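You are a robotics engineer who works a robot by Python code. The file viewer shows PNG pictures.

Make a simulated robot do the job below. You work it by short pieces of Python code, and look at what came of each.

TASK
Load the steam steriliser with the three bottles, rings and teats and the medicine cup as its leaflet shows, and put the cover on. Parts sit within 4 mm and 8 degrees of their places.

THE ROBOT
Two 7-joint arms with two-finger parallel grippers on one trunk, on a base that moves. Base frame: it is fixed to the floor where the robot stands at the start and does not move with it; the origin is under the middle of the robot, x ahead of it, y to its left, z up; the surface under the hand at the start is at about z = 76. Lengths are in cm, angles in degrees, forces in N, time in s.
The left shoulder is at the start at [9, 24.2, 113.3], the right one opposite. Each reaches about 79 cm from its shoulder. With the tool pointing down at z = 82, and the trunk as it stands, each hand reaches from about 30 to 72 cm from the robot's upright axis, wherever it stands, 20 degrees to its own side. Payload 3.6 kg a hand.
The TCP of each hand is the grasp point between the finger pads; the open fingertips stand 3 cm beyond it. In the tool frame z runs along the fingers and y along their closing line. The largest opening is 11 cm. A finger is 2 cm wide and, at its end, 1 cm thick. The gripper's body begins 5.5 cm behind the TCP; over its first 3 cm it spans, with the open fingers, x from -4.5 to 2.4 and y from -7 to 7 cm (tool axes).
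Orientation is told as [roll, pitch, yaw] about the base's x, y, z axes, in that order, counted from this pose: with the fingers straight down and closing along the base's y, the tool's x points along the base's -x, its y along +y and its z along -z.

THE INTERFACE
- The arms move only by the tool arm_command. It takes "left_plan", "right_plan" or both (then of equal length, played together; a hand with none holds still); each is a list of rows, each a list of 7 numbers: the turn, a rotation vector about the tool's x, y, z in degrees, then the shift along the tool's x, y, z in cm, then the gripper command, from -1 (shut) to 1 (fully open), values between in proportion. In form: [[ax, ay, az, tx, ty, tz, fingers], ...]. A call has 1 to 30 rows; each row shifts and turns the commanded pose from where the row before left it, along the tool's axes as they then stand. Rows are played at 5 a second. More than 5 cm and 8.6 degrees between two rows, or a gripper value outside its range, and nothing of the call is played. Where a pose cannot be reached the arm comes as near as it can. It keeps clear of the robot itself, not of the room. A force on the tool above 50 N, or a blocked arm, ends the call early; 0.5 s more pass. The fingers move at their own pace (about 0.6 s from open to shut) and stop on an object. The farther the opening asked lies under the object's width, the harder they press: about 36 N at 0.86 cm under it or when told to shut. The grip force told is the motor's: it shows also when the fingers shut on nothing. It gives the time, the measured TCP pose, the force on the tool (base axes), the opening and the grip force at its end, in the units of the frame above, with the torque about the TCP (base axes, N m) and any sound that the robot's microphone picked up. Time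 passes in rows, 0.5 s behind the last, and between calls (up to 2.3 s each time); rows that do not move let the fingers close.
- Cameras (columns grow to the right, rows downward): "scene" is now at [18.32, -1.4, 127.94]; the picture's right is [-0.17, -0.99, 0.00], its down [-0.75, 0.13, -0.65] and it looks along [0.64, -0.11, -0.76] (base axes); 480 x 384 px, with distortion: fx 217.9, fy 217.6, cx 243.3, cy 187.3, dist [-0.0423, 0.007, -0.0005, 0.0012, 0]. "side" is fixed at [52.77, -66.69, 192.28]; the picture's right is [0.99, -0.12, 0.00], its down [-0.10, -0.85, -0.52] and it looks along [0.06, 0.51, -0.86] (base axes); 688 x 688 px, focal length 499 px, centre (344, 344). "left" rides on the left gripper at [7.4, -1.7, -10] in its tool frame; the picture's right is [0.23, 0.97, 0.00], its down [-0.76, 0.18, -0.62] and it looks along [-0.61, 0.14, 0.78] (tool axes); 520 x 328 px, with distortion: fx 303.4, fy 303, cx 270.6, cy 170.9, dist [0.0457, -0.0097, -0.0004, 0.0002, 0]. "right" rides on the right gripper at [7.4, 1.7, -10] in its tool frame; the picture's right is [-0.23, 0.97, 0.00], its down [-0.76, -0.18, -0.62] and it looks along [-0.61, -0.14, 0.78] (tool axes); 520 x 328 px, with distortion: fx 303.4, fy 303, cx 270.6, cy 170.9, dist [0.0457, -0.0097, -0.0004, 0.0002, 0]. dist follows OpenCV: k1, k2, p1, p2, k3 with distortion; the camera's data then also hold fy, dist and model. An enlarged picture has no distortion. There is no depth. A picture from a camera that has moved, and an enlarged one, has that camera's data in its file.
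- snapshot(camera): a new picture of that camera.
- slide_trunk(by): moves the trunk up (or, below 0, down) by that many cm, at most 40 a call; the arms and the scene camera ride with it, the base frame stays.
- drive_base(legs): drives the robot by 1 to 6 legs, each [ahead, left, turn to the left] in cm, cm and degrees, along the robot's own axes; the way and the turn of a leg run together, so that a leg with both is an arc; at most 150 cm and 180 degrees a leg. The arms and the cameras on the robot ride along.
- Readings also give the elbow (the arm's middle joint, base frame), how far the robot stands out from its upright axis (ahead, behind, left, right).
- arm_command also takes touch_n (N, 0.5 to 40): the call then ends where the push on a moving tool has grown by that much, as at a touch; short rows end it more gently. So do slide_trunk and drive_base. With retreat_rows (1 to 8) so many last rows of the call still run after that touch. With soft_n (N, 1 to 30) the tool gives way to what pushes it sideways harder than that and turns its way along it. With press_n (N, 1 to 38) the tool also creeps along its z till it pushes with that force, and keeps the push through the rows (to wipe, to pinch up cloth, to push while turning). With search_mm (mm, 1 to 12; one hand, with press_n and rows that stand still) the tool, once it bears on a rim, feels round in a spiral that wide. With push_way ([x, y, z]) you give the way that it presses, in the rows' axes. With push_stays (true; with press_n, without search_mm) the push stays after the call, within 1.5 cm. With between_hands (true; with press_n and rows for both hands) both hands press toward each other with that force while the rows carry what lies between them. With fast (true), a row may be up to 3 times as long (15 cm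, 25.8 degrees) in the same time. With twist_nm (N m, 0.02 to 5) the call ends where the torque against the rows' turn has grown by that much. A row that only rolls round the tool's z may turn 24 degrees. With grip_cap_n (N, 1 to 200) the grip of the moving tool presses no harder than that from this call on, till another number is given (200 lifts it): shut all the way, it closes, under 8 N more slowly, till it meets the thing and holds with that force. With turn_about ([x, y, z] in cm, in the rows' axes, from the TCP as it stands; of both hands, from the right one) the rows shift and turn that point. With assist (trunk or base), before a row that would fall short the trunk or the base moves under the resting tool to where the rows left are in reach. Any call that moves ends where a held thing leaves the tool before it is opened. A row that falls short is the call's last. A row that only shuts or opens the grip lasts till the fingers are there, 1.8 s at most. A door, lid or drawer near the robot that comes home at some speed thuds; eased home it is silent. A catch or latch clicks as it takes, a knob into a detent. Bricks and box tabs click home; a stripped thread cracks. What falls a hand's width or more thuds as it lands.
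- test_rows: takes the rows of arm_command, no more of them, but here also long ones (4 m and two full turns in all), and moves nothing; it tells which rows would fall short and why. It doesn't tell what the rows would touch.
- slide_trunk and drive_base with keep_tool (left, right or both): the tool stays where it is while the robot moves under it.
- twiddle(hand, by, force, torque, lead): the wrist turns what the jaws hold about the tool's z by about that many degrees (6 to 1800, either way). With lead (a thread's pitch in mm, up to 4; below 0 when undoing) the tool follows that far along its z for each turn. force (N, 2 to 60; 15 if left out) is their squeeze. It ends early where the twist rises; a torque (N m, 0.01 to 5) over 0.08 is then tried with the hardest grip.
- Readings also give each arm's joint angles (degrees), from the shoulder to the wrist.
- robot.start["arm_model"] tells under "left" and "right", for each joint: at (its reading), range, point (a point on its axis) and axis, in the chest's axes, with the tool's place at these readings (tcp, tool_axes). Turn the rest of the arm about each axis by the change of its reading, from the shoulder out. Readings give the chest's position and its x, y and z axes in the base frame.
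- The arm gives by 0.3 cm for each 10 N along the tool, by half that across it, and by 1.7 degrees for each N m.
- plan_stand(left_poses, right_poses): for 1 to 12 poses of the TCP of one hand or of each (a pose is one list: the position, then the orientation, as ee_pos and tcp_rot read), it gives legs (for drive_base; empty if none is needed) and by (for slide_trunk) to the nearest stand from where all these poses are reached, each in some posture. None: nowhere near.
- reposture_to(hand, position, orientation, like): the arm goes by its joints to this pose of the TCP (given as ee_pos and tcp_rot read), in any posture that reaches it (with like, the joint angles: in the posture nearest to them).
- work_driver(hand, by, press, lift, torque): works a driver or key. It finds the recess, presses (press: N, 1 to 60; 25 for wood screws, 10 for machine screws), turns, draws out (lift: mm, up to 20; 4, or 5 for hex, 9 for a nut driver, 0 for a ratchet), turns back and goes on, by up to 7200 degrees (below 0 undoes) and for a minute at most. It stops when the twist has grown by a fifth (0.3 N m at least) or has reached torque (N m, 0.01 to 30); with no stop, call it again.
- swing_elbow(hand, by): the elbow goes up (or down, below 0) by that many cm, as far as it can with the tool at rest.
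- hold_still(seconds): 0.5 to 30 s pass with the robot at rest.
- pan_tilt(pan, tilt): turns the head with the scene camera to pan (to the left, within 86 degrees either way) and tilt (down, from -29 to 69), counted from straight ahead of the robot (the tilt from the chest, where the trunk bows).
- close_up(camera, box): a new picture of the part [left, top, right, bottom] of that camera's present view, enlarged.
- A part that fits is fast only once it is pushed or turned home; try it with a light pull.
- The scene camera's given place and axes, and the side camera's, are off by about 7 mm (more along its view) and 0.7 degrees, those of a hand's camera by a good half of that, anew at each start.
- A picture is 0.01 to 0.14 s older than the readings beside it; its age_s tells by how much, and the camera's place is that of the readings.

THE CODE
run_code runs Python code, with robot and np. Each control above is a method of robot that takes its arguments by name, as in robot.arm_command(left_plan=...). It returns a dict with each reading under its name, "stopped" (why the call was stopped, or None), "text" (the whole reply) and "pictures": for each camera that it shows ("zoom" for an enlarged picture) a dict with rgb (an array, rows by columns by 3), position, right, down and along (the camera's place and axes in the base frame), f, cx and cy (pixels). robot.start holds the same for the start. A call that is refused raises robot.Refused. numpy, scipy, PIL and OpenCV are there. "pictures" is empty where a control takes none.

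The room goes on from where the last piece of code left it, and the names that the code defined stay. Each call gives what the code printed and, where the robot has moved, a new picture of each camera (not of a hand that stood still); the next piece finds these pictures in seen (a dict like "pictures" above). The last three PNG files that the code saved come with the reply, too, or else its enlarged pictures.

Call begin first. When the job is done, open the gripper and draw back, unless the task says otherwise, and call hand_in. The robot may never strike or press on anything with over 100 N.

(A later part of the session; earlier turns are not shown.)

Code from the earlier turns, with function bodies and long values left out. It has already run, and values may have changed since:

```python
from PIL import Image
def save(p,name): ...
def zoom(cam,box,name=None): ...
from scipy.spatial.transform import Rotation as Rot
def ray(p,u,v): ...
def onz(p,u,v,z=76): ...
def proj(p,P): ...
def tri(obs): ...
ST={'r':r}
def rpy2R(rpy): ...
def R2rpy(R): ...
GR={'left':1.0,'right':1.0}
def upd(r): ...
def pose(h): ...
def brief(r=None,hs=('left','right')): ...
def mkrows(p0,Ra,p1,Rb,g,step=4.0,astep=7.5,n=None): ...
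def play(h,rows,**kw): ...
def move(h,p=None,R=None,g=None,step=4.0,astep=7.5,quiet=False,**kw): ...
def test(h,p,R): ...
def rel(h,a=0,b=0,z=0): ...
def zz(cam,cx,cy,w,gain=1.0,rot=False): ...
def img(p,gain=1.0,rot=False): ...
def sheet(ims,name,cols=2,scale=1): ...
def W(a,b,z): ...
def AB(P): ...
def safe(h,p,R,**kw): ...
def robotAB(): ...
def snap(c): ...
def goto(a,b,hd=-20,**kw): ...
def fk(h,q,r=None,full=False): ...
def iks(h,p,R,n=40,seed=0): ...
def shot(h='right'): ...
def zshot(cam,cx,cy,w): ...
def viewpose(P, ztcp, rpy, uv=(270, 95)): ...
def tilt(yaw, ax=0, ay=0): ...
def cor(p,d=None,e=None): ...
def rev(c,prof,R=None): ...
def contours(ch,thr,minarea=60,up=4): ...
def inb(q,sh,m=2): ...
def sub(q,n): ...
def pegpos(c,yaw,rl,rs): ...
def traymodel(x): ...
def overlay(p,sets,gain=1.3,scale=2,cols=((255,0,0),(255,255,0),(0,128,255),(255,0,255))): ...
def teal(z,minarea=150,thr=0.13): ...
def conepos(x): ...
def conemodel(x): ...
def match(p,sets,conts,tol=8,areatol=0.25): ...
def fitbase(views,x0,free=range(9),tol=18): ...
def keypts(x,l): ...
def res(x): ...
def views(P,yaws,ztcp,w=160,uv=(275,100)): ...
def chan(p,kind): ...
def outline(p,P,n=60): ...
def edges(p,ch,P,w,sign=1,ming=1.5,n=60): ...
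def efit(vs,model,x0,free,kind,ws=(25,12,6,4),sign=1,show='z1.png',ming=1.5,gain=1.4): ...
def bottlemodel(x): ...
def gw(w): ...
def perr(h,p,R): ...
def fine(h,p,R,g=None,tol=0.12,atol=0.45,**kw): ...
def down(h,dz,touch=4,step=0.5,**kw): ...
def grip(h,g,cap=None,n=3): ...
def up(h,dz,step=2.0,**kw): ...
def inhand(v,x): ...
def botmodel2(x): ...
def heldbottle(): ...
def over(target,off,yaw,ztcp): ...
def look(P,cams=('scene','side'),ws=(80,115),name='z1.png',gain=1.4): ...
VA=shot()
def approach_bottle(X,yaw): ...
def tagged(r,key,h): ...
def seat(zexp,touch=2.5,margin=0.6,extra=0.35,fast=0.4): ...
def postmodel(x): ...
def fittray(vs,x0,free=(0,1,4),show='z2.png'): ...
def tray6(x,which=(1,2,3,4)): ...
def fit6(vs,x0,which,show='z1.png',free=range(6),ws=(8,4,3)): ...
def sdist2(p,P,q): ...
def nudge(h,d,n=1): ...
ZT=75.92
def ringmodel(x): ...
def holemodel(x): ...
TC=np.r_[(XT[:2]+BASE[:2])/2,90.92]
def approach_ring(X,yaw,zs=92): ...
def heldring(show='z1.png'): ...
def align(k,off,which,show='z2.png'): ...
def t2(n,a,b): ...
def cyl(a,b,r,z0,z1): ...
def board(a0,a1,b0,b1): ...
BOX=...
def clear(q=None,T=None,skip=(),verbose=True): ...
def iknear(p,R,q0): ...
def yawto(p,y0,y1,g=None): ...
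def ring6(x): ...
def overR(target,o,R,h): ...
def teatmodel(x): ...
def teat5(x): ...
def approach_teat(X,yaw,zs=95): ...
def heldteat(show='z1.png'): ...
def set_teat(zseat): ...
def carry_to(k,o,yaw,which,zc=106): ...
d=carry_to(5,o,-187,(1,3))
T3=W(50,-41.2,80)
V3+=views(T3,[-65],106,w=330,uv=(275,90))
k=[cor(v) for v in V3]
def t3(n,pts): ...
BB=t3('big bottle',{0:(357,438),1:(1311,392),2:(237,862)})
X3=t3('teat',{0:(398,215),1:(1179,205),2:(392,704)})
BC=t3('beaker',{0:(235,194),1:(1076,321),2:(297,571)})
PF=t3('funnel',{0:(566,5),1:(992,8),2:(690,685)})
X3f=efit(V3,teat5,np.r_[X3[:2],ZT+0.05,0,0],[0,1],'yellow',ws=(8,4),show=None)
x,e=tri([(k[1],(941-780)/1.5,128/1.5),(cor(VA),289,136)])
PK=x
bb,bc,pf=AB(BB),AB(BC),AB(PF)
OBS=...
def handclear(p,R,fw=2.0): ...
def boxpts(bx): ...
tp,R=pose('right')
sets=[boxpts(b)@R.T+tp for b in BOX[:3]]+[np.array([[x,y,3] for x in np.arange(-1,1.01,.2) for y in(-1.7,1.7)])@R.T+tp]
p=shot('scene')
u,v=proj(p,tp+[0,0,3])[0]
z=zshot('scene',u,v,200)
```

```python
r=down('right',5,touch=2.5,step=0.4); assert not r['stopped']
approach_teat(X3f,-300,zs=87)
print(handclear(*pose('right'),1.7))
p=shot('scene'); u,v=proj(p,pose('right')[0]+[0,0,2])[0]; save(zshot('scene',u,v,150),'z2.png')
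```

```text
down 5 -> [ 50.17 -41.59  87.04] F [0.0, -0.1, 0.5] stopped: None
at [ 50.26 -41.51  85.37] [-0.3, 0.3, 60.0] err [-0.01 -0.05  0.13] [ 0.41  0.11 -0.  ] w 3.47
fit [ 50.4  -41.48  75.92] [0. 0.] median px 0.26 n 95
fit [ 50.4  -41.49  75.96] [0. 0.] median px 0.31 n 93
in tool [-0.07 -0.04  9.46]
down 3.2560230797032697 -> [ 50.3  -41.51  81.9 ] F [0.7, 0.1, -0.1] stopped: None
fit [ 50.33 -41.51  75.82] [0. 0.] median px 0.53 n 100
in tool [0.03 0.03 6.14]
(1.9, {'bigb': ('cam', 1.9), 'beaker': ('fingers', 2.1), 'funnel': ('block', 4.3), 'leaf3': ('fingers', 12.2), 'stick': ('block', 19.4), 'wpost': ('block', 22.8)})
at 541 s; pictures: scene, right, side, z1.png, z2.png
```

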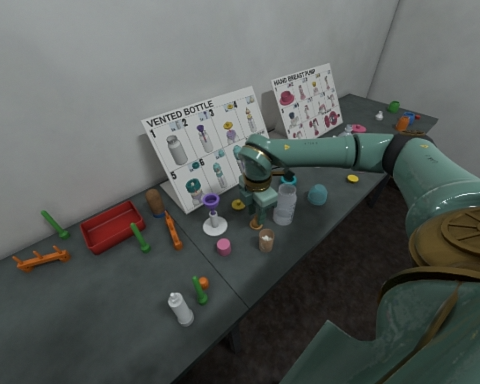

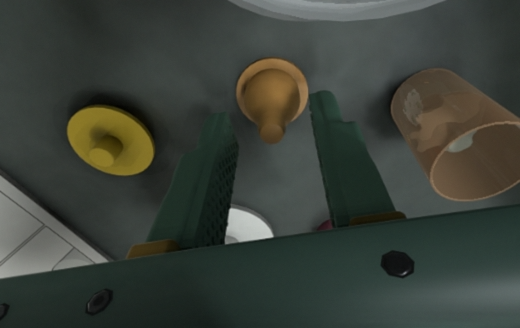

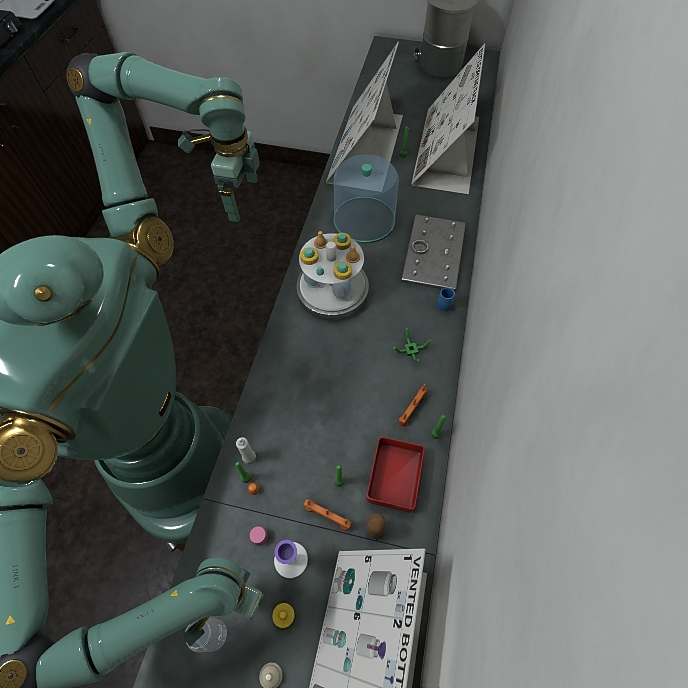

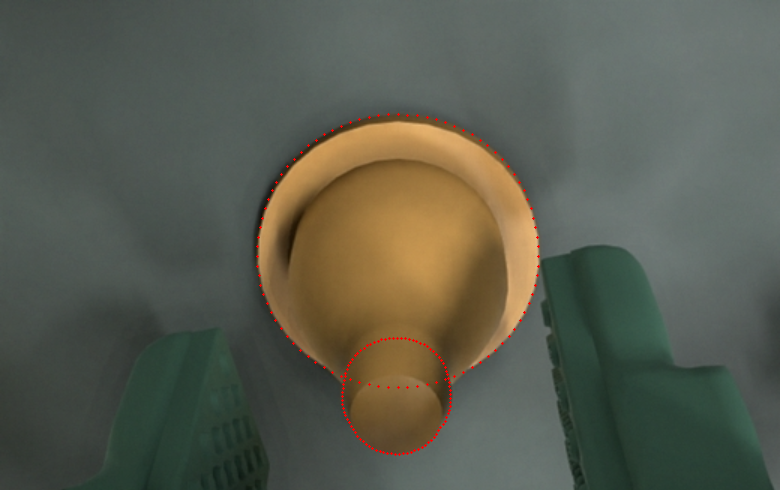

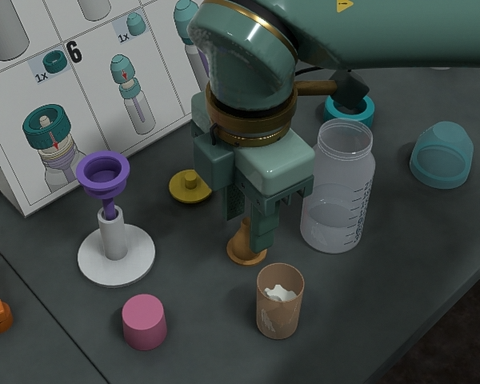

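```python
grip('right',-1,cap=7,n=3)
up('right',2,step=0.5); upd(robot.hold_still(seconds=0.5))
o,tl=heldteat(show=None)
assert ST['r']['right_width']>0.9 and abs(o[2]-6.2)<0.5
up('right',22,step=2)
safe('right',W(48,-25,106),[0,0,-300],step=2.5,quiet=True)
r=upd(robot.pan_tilt(pan=-3,tilt=48))
goto(4,42)
d=carry_to(3,o,-307,(1,5))
```

```text
grip w 1.33 force 7.4 F [1.0, -0.5, 0.7] None
t 544.4 stopped: None base [1.99, -7.31, -19.6]
  right [33.2, -56.2, 84.18] [-0.2, 0.3, 60.0] F [-0.3, 0.2, -0.2] T [0.01, 0.04, -0.03] w 1.33 g 7.4 q [71.7, 68.0, -68.9, 111.1, -136.5, 105.4, 108.2]
  >> right joints allow a turn about the tool's z of: [80.0, -290.0]
fit [ 50.23 -41.44  77.89] [ 0.31 -0.57] median px 0.53 n 92
teat in tool [0.03 0.02 6.08]
t 547.7 stopped: None base [1.99, -7.31, -19.6]
  right [33.04, -56.28, 106.17] [-0.1, 0.3, 60.0] F [0.6, 0.5, 0.2] T [-0.01, 0.02, -0.03] w 1.33 g 7.8 q [111.4, 66.5, -75.3, 107.7, -136.0, 143.7, 87.0]
  >> right joints allow a turn about the tool's z of: [100.0, -270.0]
drive [-0.  48.2 -0.4] -> (array([ 4.08, 42.16]), -19.8) None
at [48.5  34.53 99.58] [0.0, 0.1, 53.1] err [-0.08 -0.01  0.02] [ 0.08 -0.06 -0.1 ] w 1.32
fit [48.47 34.65 93.02] [-1.5   2.32] median px 0.76 n 93
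teat in tool [-0.15 -0.01  6.7 ]
tray [50.01 40.04 90.92] yaw 53.15 tilt [0. 0.] median px 0.49
target - part (base xy) [-0.05  0.02] height 2.722401444026147
at 559 s; pictures: scene, right, left, side, z1.png, z2.png
```

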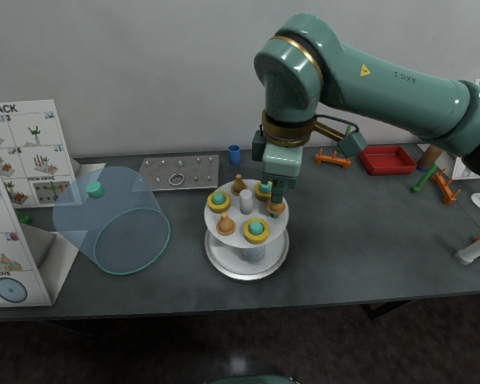

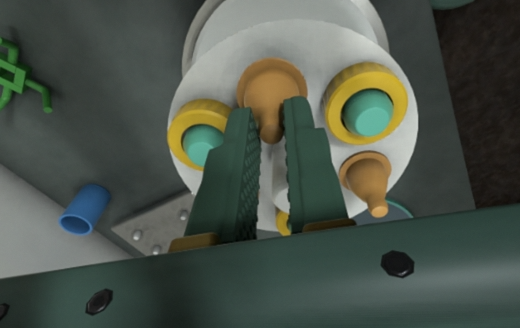

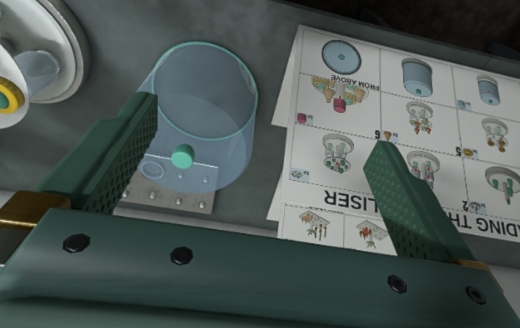

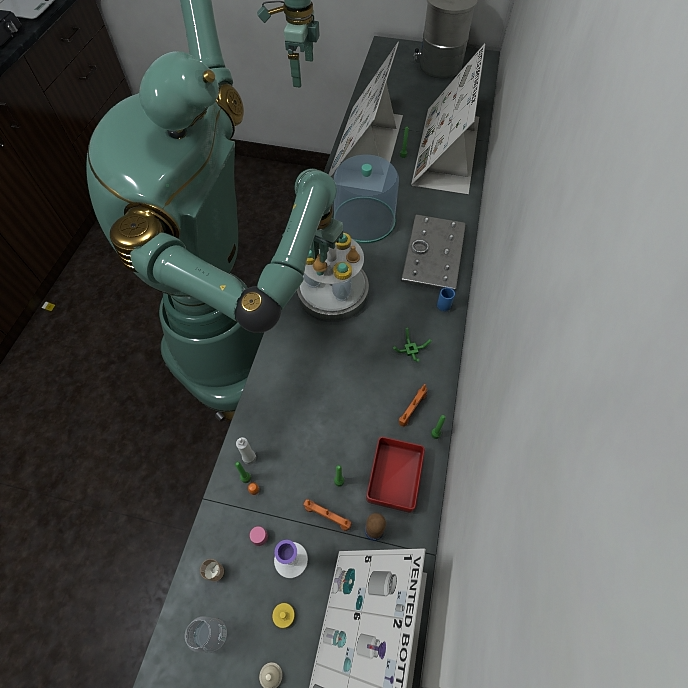

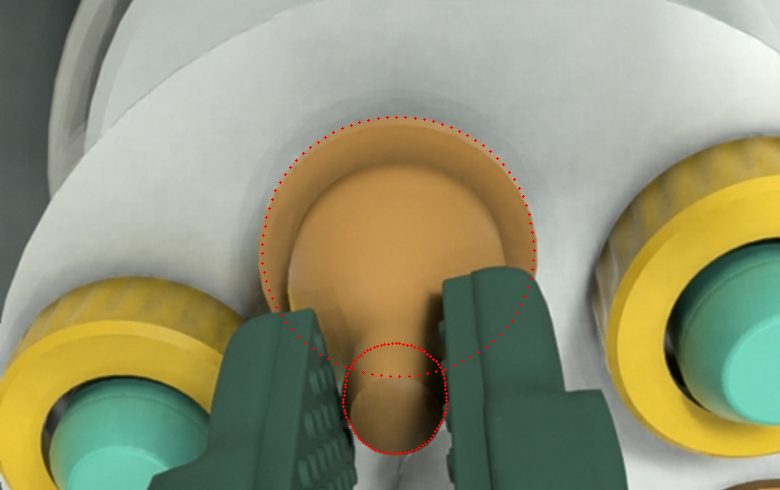

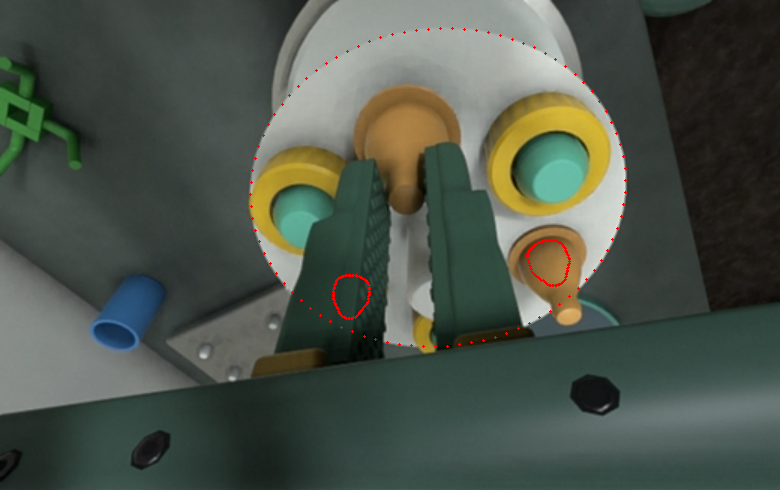

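```python
nudge('right',[d[0],d[1],0])
set_teat(90.92+6.12)
yawto(W(50,15,107),-307,-140,g=1)
goto(4,2)
V4=views(PK,[-150,-70],100,w=150,uv=(275,90))
def cupmodel(x): return [rev(x[:3],[(x[3],0),(x[5],x[4]-0.05),(x[5]-0.05,x[4])])]
xc=efit(V4,cupmodel,np.r_[PK[:2],ZT+0.05,1.8,2.8,1.65],[0,1],'pink',ws=(25,12),show=None)
xc=efit(V4,cupmodel,xc,[0,1,3,4,5],'pink',ws=(10,5,4),show='z1.png')
```

```text
down 2.239999999999989 -> [48.45 34.54 97.36] F [0.0, -0.5, -0.1] stopped: None
down 0.45 -> [48.26 34.59 96.92] F [-1.1, -1.0, 0.5] stopped: None
t 565.6 stopped: None base [18.24, 38.19, -19.8]
  right [57.19, 16.0, 96.92] [0.0, 0.2, 53.1] F [-0.4, 0.0, 1.2] T [-0.02, 0.0, 0.01] w 1.32 g 7.0 q [95.4, 24.9, -74.7, 111.2, -138.8, 130.9, 144.5]
grip w 2.6 force 0.0 F [0.5, -0.2, -1.0] None
t 567.6 stopped: None base [18.24, 38.19, -19.8]
  right [57.22, 15.95, 100.02] [0.0, 0.1, 52.6] F [-0.2, 0.1, -1.1] T [0.01, 0.0, -0.01] w 2.6 g 0.1 q [99.4, 24.4, -73.4, 110.1, -136.5, 133.7, 143.6]
  >> right joints allow a turn about the tool's z of: [50.0, -330.0]
t 568.6 stopped: None base [18.24, 38.19, -19.8]
  right [57.13, 15.89, 105.83] [0.2, 0.1, 52.7] F [0.8, 0.3, 0.4] T [0.01, 0.0, -0.02] w 2.6 g 0.0 q [107.5, 23.5, -71.7, 106.4, -131.8, 138.5, 139.9]
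  >> right joints allow a turn about the tool's z of: [50.0, -320.0]
drive [ -0.2 -40.1  -0.2] -> (array([4.14, 1.58]), -20.5) None
view -150 [ 54.86 -25.01 100.03]
view -70 [ 46.49 -23.84  99.9 ]
fit [ 49.98 -29.15  75.97] [1.8  2.8  1.65] median px 3.0 n 120
fit [ 50.01 -29.    75.97] [1.88 2.85 1.75] median px 0.27 n 96
at 582 s; pictures: scene, right, left, side, z2.png, z1.png
```

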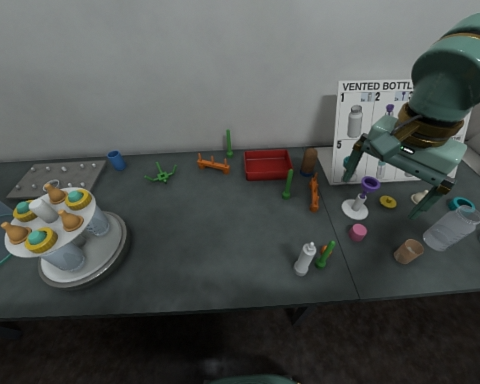

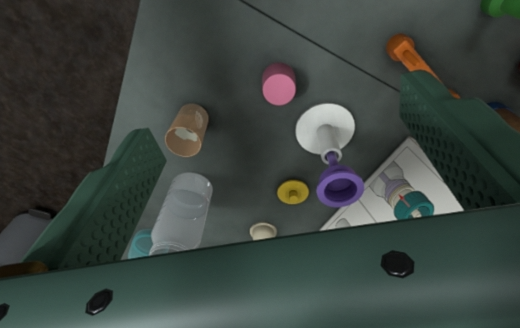

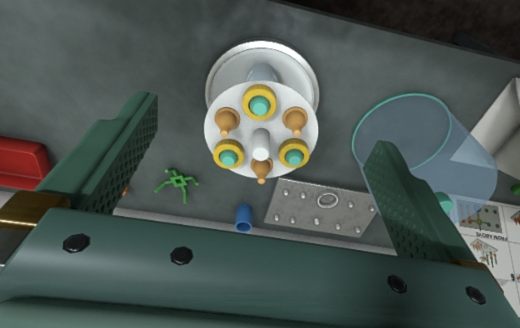

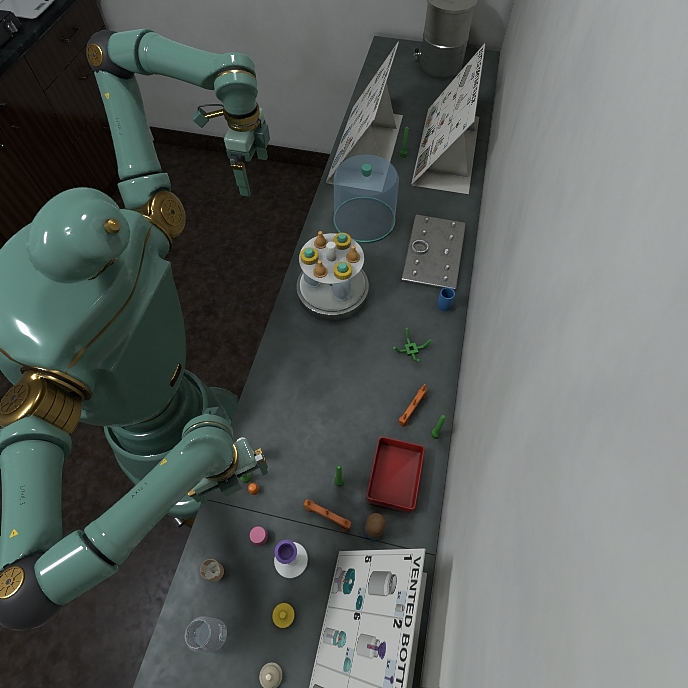

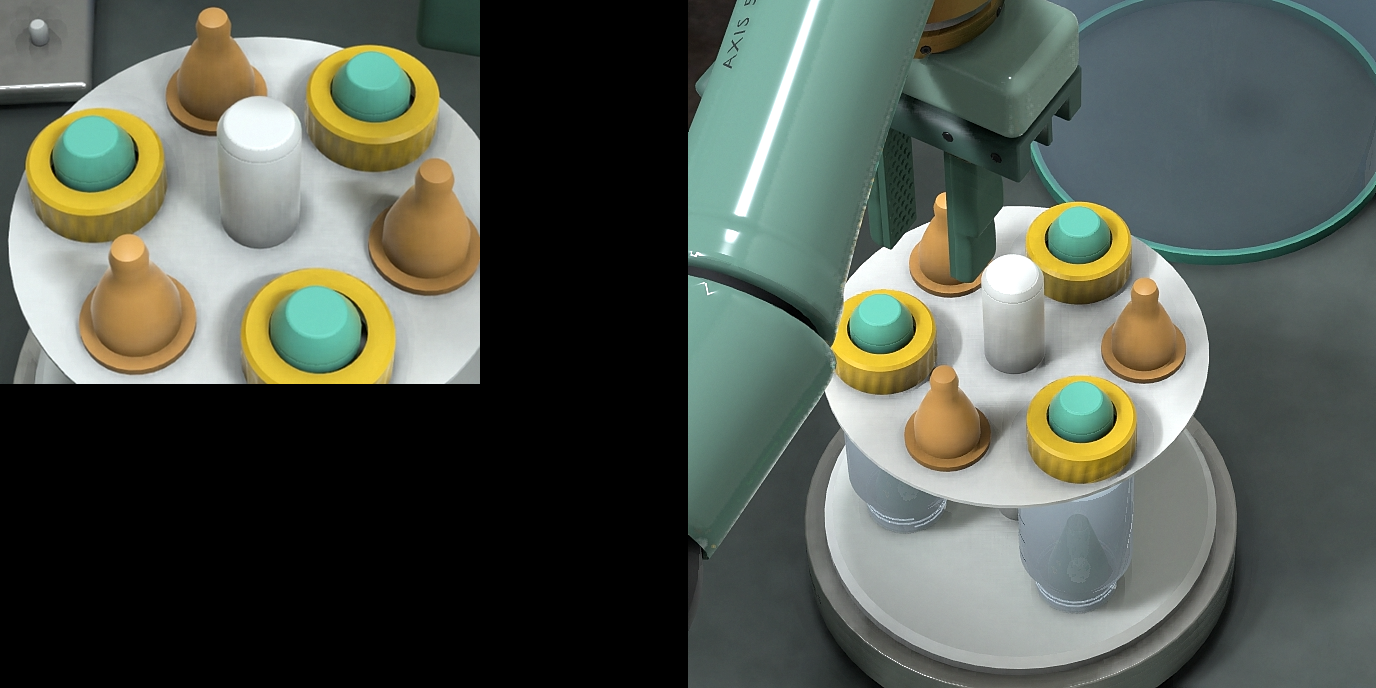

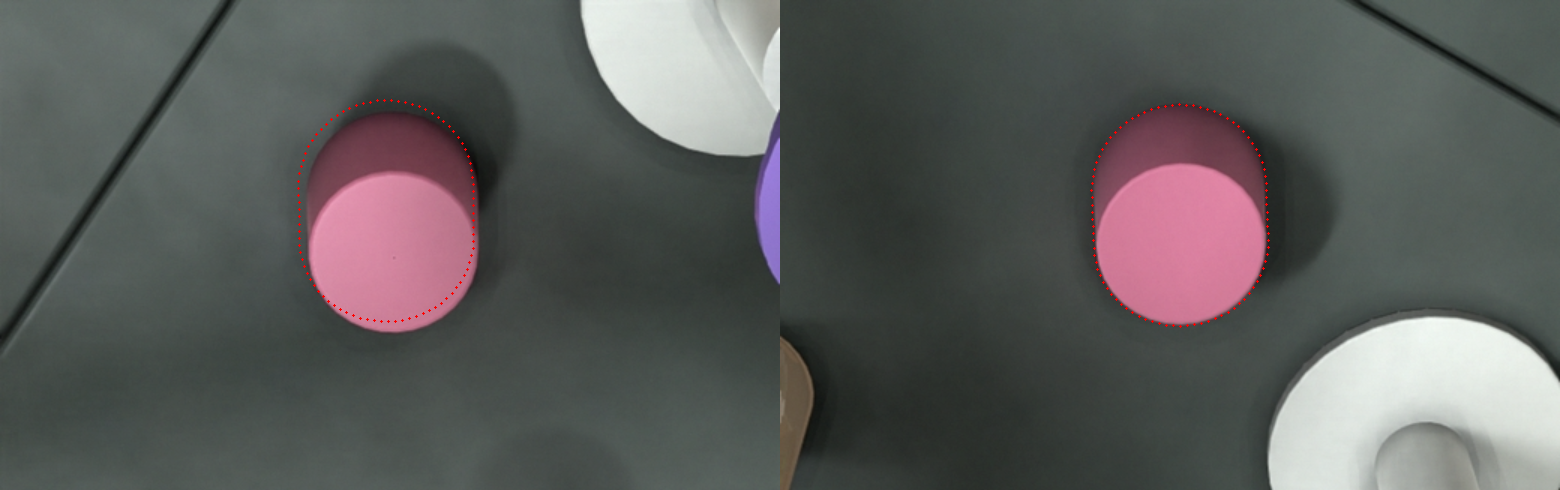

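```python
xc[:3]=W(49.95,-29.1,ZT+0.03); xc[3:]=[1.85,2.85,1.72]
X,e=tri([(cor(seen['right']),340,186),(k[2],690/1.5,(685-490)/1.5),(cor(VA),349,211)]); print('funnel',AB(X),e)
pr=cor(seen['right']); print('funnel r',np.linalg.norm(onz(pr,317,187,X[2])-onz(pr,363.5,187,X[2]))/2)
OBS['funnel']=cyl(*AB(X)[:2],2.4,82,X[2]+0.2)
OBS['stand']=np.vstack([cyl(*AB(X)[:2],3.8,76,76.5),cyl(*AB(X)[:2],1.2,76,82)])
for tau in (0,-12,12):
    best=[]
    for yw in range(-340,0,10):
        R=tilt(yw,0,tau); tp=xc[:3]+[0,0,1.3]-R[:,2]*3
        c=min(handclear(tp+[0,0,h],R,2.5)[0] for h in (0,2,4,6)); best.append((c,yw))
    print(tau,sorted(best)[::-1][:7])
    c,yw=sorted(best)[-1]; R=tilt(yw,0,tau); print(handclear(xc[:3]+[0,0,1.3]-R[:,2]*3,R,2.5))
```

```text
funnel [ 58.34 -31.91  86.86] [0.1, 0.11, 0.19]
funnel r 2.3318591581415995
0 [(2.2, -250), (1.9, -40), (1.8, -30), (1.8, -50), (1.8, -260), (1.6, -80), (1.5, -20)]
(2.2, {'bigb': ('cam', 8.7), 'beaker': ('body', 4.1), 'funnel': ('cam', 2.2), 'leaf3': ('fingers', 12.0), 'stick': ('block', 8.3), 'wpost': ('block', 11.4), 'stand': ('fingers', 2.8)})
-12 [(3.4, -40), (3.3, -20), (3.2, -30), (3.1, -10), (1.8, -50), (1.3, -100), (1.3, -340)]
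(3.4, {'bigb': ('body', 10.1), 'beaker': ('body', 3.4), 'funnel': ('block', 3.8), 'leaf3': ('fingers', 13.7), 'stick': ('cam', 3.8), 'wpost': ('cam', 6.5), 'stand': ('fingers', 4.2)})
12 [(3.2, -240), (3.1, -230), (3.0, -200), (3.0, -210), (3.0, -220), (2.9, -250), (2.8, -190)]
(3.2, {'bigb': ('body', 11.1), 'beaker': ('body', 4.4), 'funnel': ('cam', 3.2), 'leaf3': ('fingers', 12.5), 'stick': ('block', 5.7), 'wpost': ('block', 8.7), 'stand': ('fingers', 3.6)})
at 582 s; pictures: none, as the robot has not moved
```

```python
yaw=-40
safe('right',[xc[0],xc[1],95],[0,0,yaw],g=gw(5.2),step=2,quiet=True)
fine('right',[xc[0],xc[1],85],[0,0,yaw],step=1.5)
v=zshot('right',270,90,220); x=efit([v],cupmodel,xc,[0,1],'pink',ws=(14,6,4),show=None); x=efit([v],cupmodel,x,[0,1,3,4,5],'pink',ws=(4,3),show='z2.png'); o=inhand(v,x); print('in tool',o)
play('right',[[0,0,0,float(o[0]),float(o[1]),0,GR['right']]])
r=down('right',pose('right')[0][2]-80.1,touch=2.5,step=0.3)
upd(robot.hold_still(seconds=0.5))
v=zshot('right',270,105,220); x=efit([v],cupmodel,x,[0,1,3,4,5],'pink',ws=(14,6,4)); print('in tool',inhand(v,x)); XC=x.copy()
print(handclear(*pose('right'),2.6))
```

```text
at [ 49.88 -29.16  85.1 ] [-0.1, 0.2, -40.0] err [ 0.08  0.03 -0.1 ] [-0.05 -0.22 -0.  ] w 5.29
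fit [ 50.03 -29.07  75.95] [1.85 2.85 1.72] median px 0.5 n 60
fit [ 50.04 -29.07  75.95] [1.86 2.92 1.73] median px 0.17 n 60
in tool [-0.13  0.04  9.12]
down 4.990000000000009 -> [ 50.08 -29.24  80.12] F [0.0, -0.7, 0.5] stopped: None
fit [ 49.87 -29.03  75.95] [1.85 2.97 1.72] median px 0.2 n 55
in tool [0.09 0.06 4.26]
(1.7, {'bigb': ('body', 9.7), 'beaker': ('body', 4.0), 'funnel': ('block', 1.7), 'leaf3': ('fingers', 13.5), 'stick': ('cam', 4.0), 'wpost': ('cam', 6.9), 'stand': ('fingers', 3.9)})
at 593 s; pictures: scene, right, side, z2.png, z1.png
```

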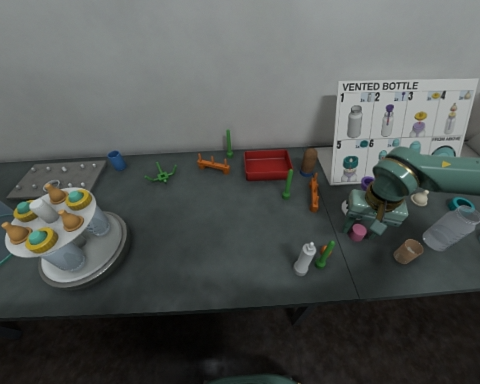

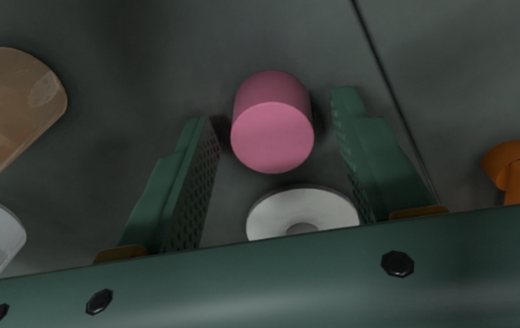

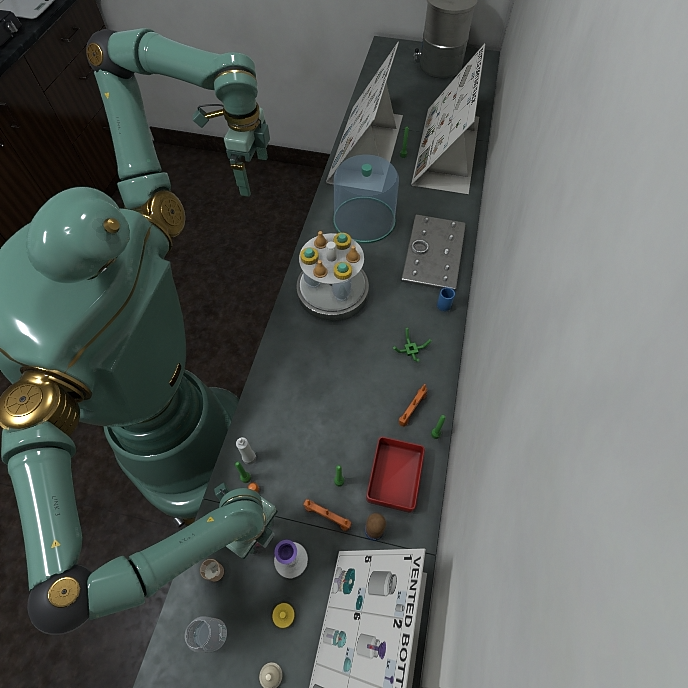

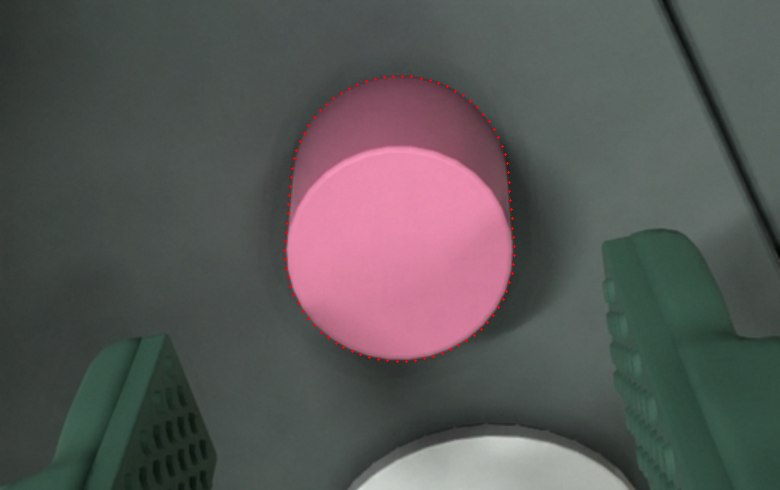

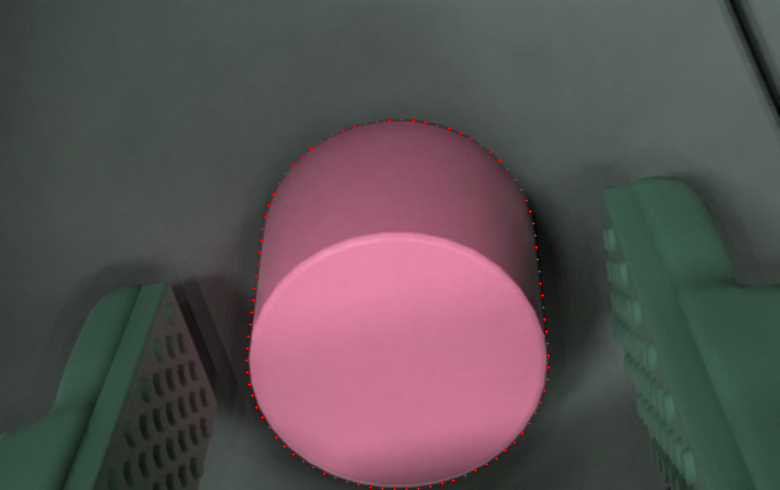

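```python
grip('right',-1,cap=7,n=3)
up('right',2,step=0.5); upd(robot.hold_still(seconds=0.5))
def cup5(x):
    R=Rot.from_rotvec(np.radians([x[3],x[4],0])).as_matrix()
    return [rev(x[:3],[(XC[3],0),(XC[5],XC[4]-0.05),(XC[5]-0.05,XC[4])],R)]
def heldcup(show='z1.png'):
    v=zshot('right',270,110,230); tp,R=v['T']
    x=efit([v],cup5,np.r_[tp+R@[0.08,0,4.25],0,0],[0,1,2,3,4],'pink',ws=(10,6,4),show=show); o=inhand(v,x); print('cup in tool',o); return o
o=heldcup(None)
assert ST['r']['right_width']>3 and abs(o[2]-4.25)<0.5
up('right',24,step=2)
safe('right',W(48,-15,106),[0,0,-67],step=2.5,quiet=True)
goto(4,42)
yaw=-67
safe('right',over(TC,o,yaw,106),[0,0,yaw],step=2.5,quiet=True)
fine('right',over(TC,o,yaw,95.77+o[2]+0.9),[0,0,yaw],step=1.5)
o2=heldcup()
d=align(None,o,())
```

```text
grip w 3.46 force 6.1 F [0.8, -0.7, 1.2] None
t 597.9 stopped: None base [4.44, 0.1, -20.5]
  right [36.98, -44.5, 82.15] [-0.1, 0.4, -40.1] F [0.2, -0.6, -0.6] T [0.01, -0.02, 0.01] w 3.46 g 6.0 q [104.4, 60.0, -113.2, 110.6, -120.2, 82.9, -132.6]
  >> right joints allow a turn about the tool's z of: [330.0, -40.0]
fit [ 49.97 -29.17  77.84] [0.04 0.96] median px 0.46 n 60
cup in tool [ 0.06 -0.01  4.33]
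t 601.3 stopped: None base [4.44, 0.1, -20.5]
  right [36.97, -44.48, 105.99] [0.0, 0.2, -40.1] F [-0.1, -0.6, -0.3] T [-0.01, 0.02, 0.02] w 3.46 g 5.9 q [136.1, 60.1, -106.0, 109.2, -111.1, 120.4, -153.3]
  >> right joints allow a turn about the tool's z of: [350.0, -20.0]
drive [-0.5 40.4  0.5] -> (array([ 3.28, 42.16]), -20.0) None
at [ 50.12  39.78 100.98] [0.0, 0.2, -66.7] err [0.08 0.19 0.02] [-0.18 -0.08 -0.3 ] w 3.46
fit [49.93 39.8  96.68] [-0.51 -0.29] median px 0.34 n 60
cup in tool [-0.01 -0.01  4.37]
tray [50.02 39.99 90.92] yaw 53.15 tilt [0. 0.] median px 0.24
target - part (base xy) [0.18 0.08] height 5.8014181797458235
at 612 s; pictures: scene, right, left, side, z1.png, z2.png
```

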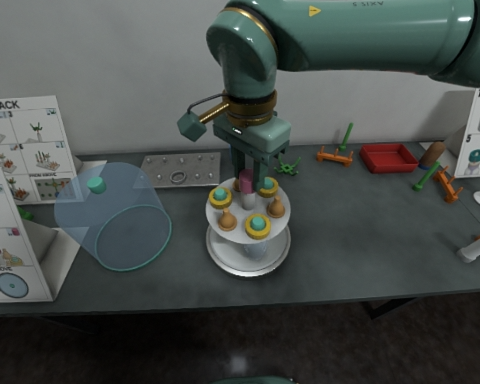

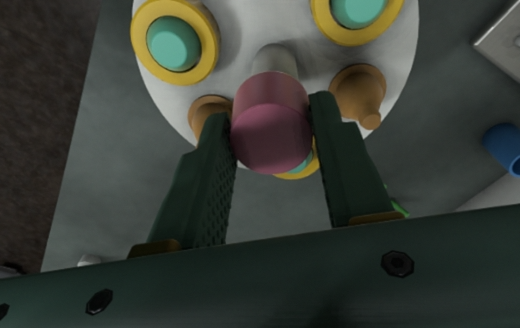

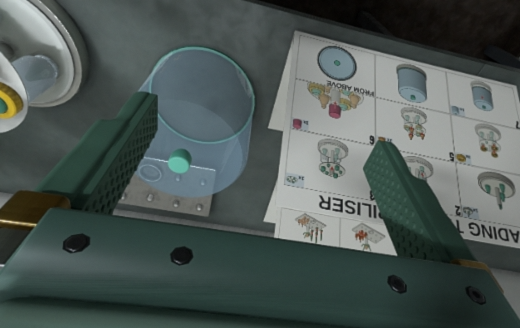

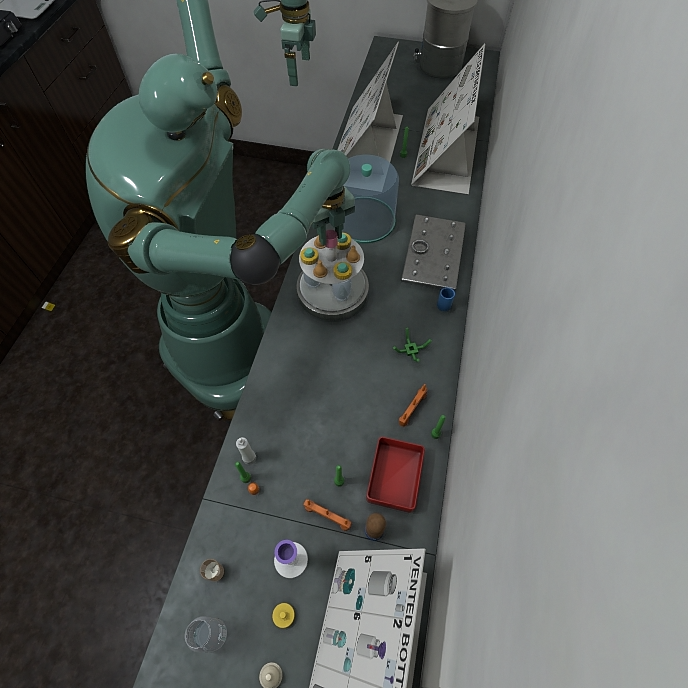

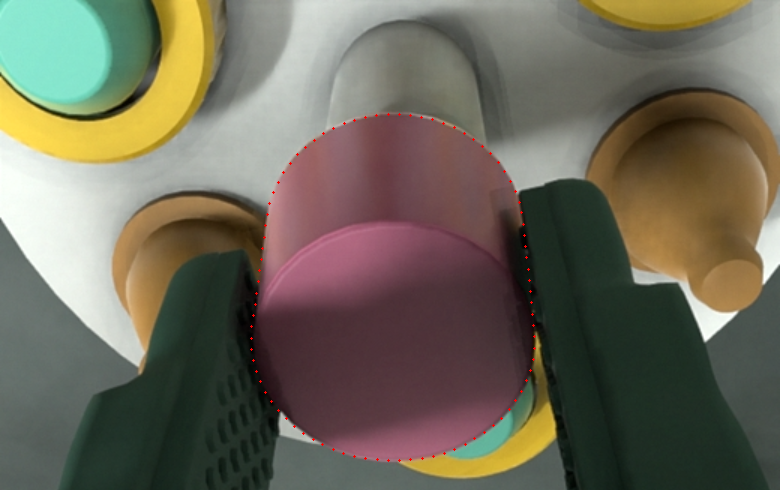

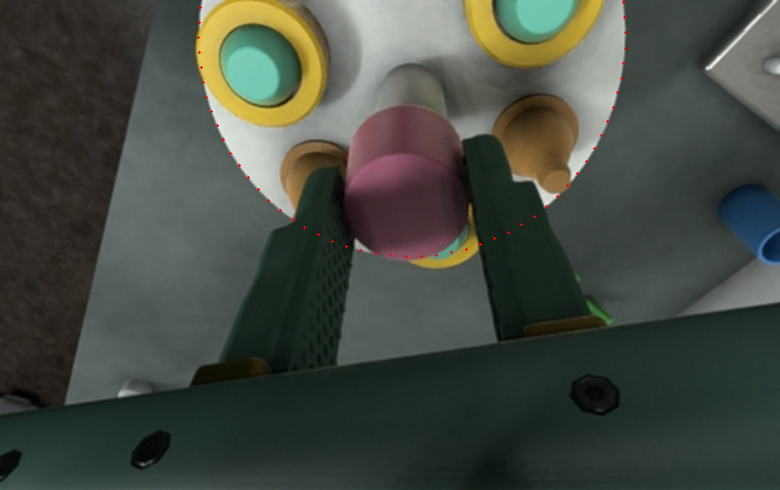

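```python
nudge('right',[d[0],d[1],0]); upd(robot.hold_still(seconds=0.5))
d=align(None,o,(),show=None)
r=down('right',3.0,touch=2.2,step=0.15)
if not r['stopped']: r=down('right',1.3,touch=2,step=0.05)
r=upd(robot.hold_still(seconds=0.5)); brief(r,('right',))
o2=heldcup(); d=align(None,o,(),show=None)
_=look(TC+[0,0,2],name='z2.png')
```

```text
tray [50.08 40.17 90.92] yaw 53.15 tilt [0. 0.] median px 0.47
target - part (base xy) [-0.03  0.06] height 5.708624586250707
down 3.0 -> [50.26 40.   97.93] F [-0.5, 1.2, 0.1] stopped: None
down 1.3 -> [50.25 40.02 97.53] F [-0.7, -0.2, 0.7] stopped: stopped in row 12 (right hand): the force on the tool changed by as much as was asked; the commanded pose now lies on the row's line, as far along as the tool got
t 620.6 stopped: None base [17.49, 38.47, -20.0]
  right [60.87, 20.45, 97.53] [0.0, 0.2, -66.7] F [0.3, -0.3, 1.7] T [0.01, -0.02, 0.03] w 3.46 g 6.5 q [116.8, 16.4, -97.0, 99.3, -108.7, 102.5, -83.6]
fit [50.24 40.05 93.14] [-0.03 -0.52] median px 0.5 n 60
cup in tool [-0.02  0.01  4.41]
tray [50.12 40.11 90.92] yaw 53.15 tilt [0. 0.] median px 0.24
target - part (base xy) [-0.05  0.03] height 2.295241951882687
at 621 s; pictures: scene, right, side, z1.png, z2.png
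```

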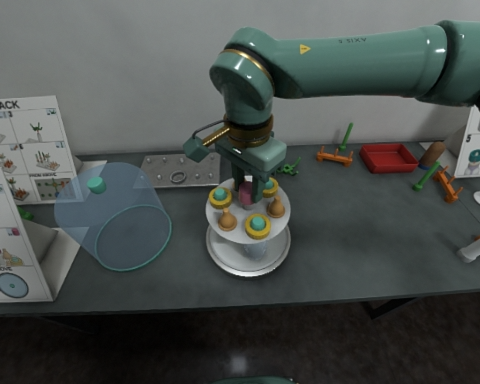

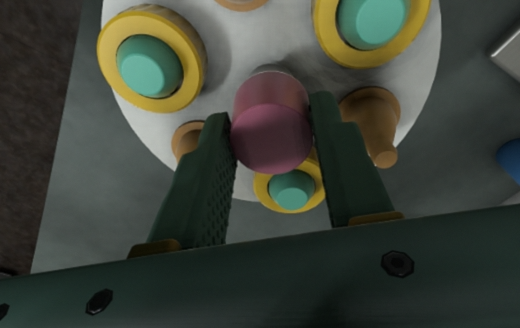

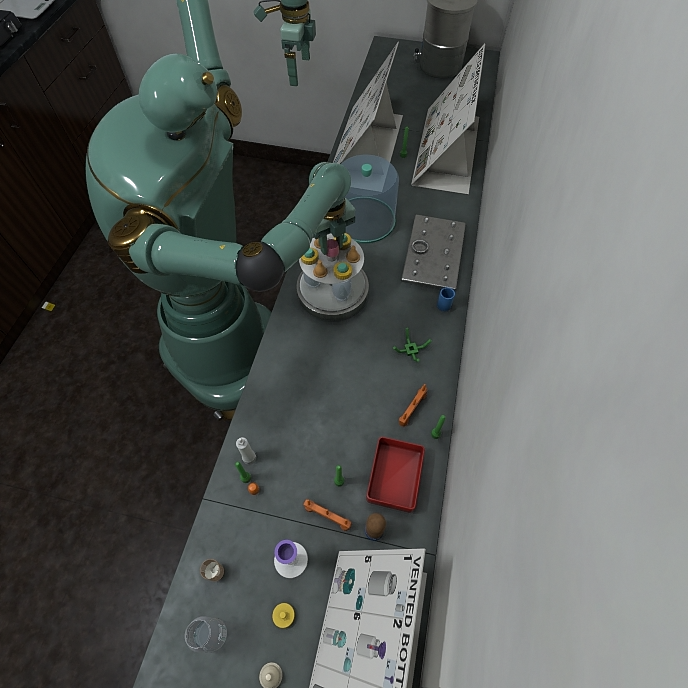

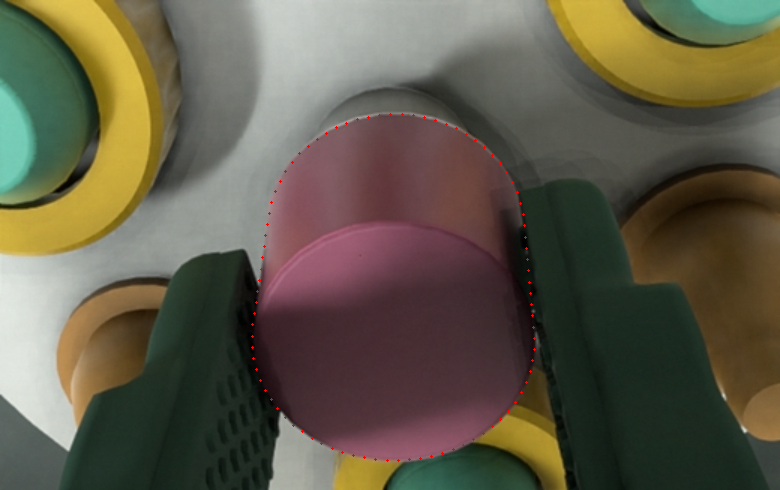

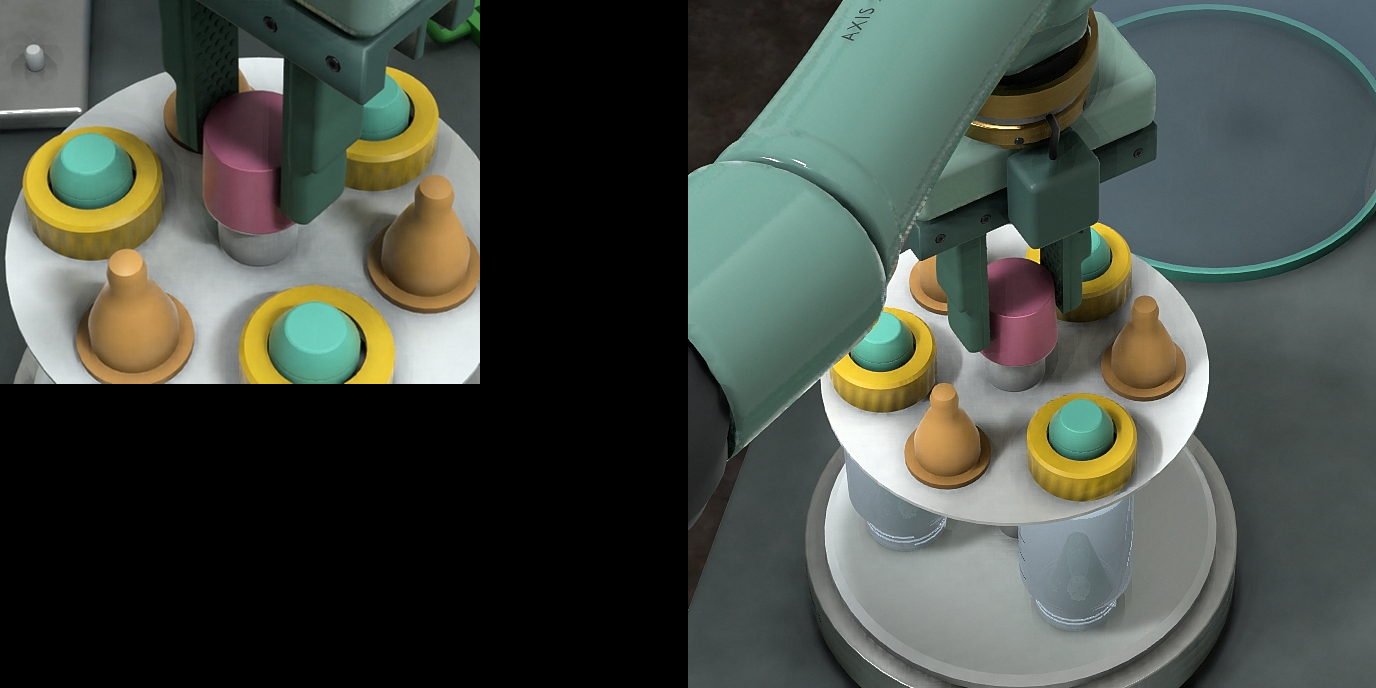

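```python
grip('right',gw(4.6),n=3); up('right',4,step=1.0); up('right',7,step=2)
move('right',g=1,quiet=True)
VF=views(TC+[0,0,1],[-10,-70,-130,-190],110,w=300,uv=(275,100))
XTf=fit6(VF,np.r_[TC,53.15,0,0],(),show=None,free=[0,1,2])
def pegtop(x): return [rev(c+[0,0,2.85],[(0.87,0)]) for c in pegpos(x[:3],x[3],5.8,5.8)[::2]]
xx=efit(VF,pegtop,np.r_[XTf[:3],53.15],[3],'bright',ws=(4,3),show=None,ming=0.5)
PG=pegpos(XTf[:3],xx[3],5.8,5.8)
for i in (0,2,4):
    x=efit(VF,ring6,np.r_[PG[i],0,0],[0,1,2],'yellow',ws=(6,3),show=None); print(' ring',i,'off',x[:3]-PG[i])
for i in (1,3,5):
    x=efit(VF,teat5,np.r_[PG[i],0,0],[0,1,2,3,4],'yellow',ws=(6,3),show=None); print(' teat',i,'off',x[:3]-PG[i])
x=efit(VF,cup5,np.r_[XTf[:2],93.15,0,0],[0,1,2,3,4],'pink',ws=(6,3),show=None); print(' cup off',x[:3]-XTf[:3])
sheet([img(v,1.3) for v in VF],'z1.png',scale=1.5)
```

```text
grip w 4.55 force 0.2 F [-0.1, 0.7, 0.2] None
t 622.8 stopped: None base [17.49, 38.47, -20.0]
  right [60.76, 20.39, 101.6] [0.0, 0.2, -66.7] F [-0.2, -0.9, 0.2] T [0.02, -0.05, 0.02] w 4.55 g 0.1 q [121.3, 16.3, -95.4, 97.6, -105.7, 106.2, -86.8]
  >> right joints allow a turn about the tool's z of: [290.0, -80.0]
t 624.1 stopped: None base [17.49, 38.47, -20.0]
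  right [60.83, 20.46, 108.53] [0.0, 0.2, -66.7] F [0.6, 0.3, -0.3] T [0.0, -0.02, -0.04] w 4.55 g 0.1 q [129.3, 15.0, -93.5, 91.8, -101.1, 113.3, -93.8]
  >> right joints allow a turn about the tool's z of: [290.0, -80.0]
view -10 [ 44.11  40.03 109.93]
view -70 [ 47.13  44.89 110.21]
view -130 [ 52.7   45.16 109.96]
view -190 [ 55.97  40.18 110.  ]
tray [50.04 40.04 90.91] yaw 53.15 tilt [0. 0.] median px 0.84
fit [50.04 40.04 90.91] [53.11] median px 1.0 n 473
fit [51.66 45.63 90.75] [0. 0.] median px 0.65 n 231
 ring 0 off [-0.05  0.06 -0.16]
fit [44.34 38.68 90.93] [0. 0.] median px 1.16 n 217
 ring 2 off [-0.07 -0.02  0.02]
fit [54.05 35.73 90.8 ] [0. 0.] median px 0.7 n 228
 ring 4 off [ 0.02 -0.09 -0.12]
fit [46.05 44.29 90.87] [ 0.8  -0.08] median px 1.0 n 430
 teat 1 off [-0.02  0.02 -0.04]
fit [48.32 34.64 90.74] [-0.19  0.31] median px 0.87 n 393
 teat 3 off [ 0.02  0.15 -0.17]
fit [55.61 41.29 90.92] [-1.35 -0.79] median px 1.1 n 412
 teat 5 off [-0.1  -0.04  0.01]
fit [50.09 40.07 93.17] [0.09 0.55] median px 0.95 n 237
 cup off [0.05 0.01 2.26]
at 635 s; pictures: scene, right, side, z1.png
```

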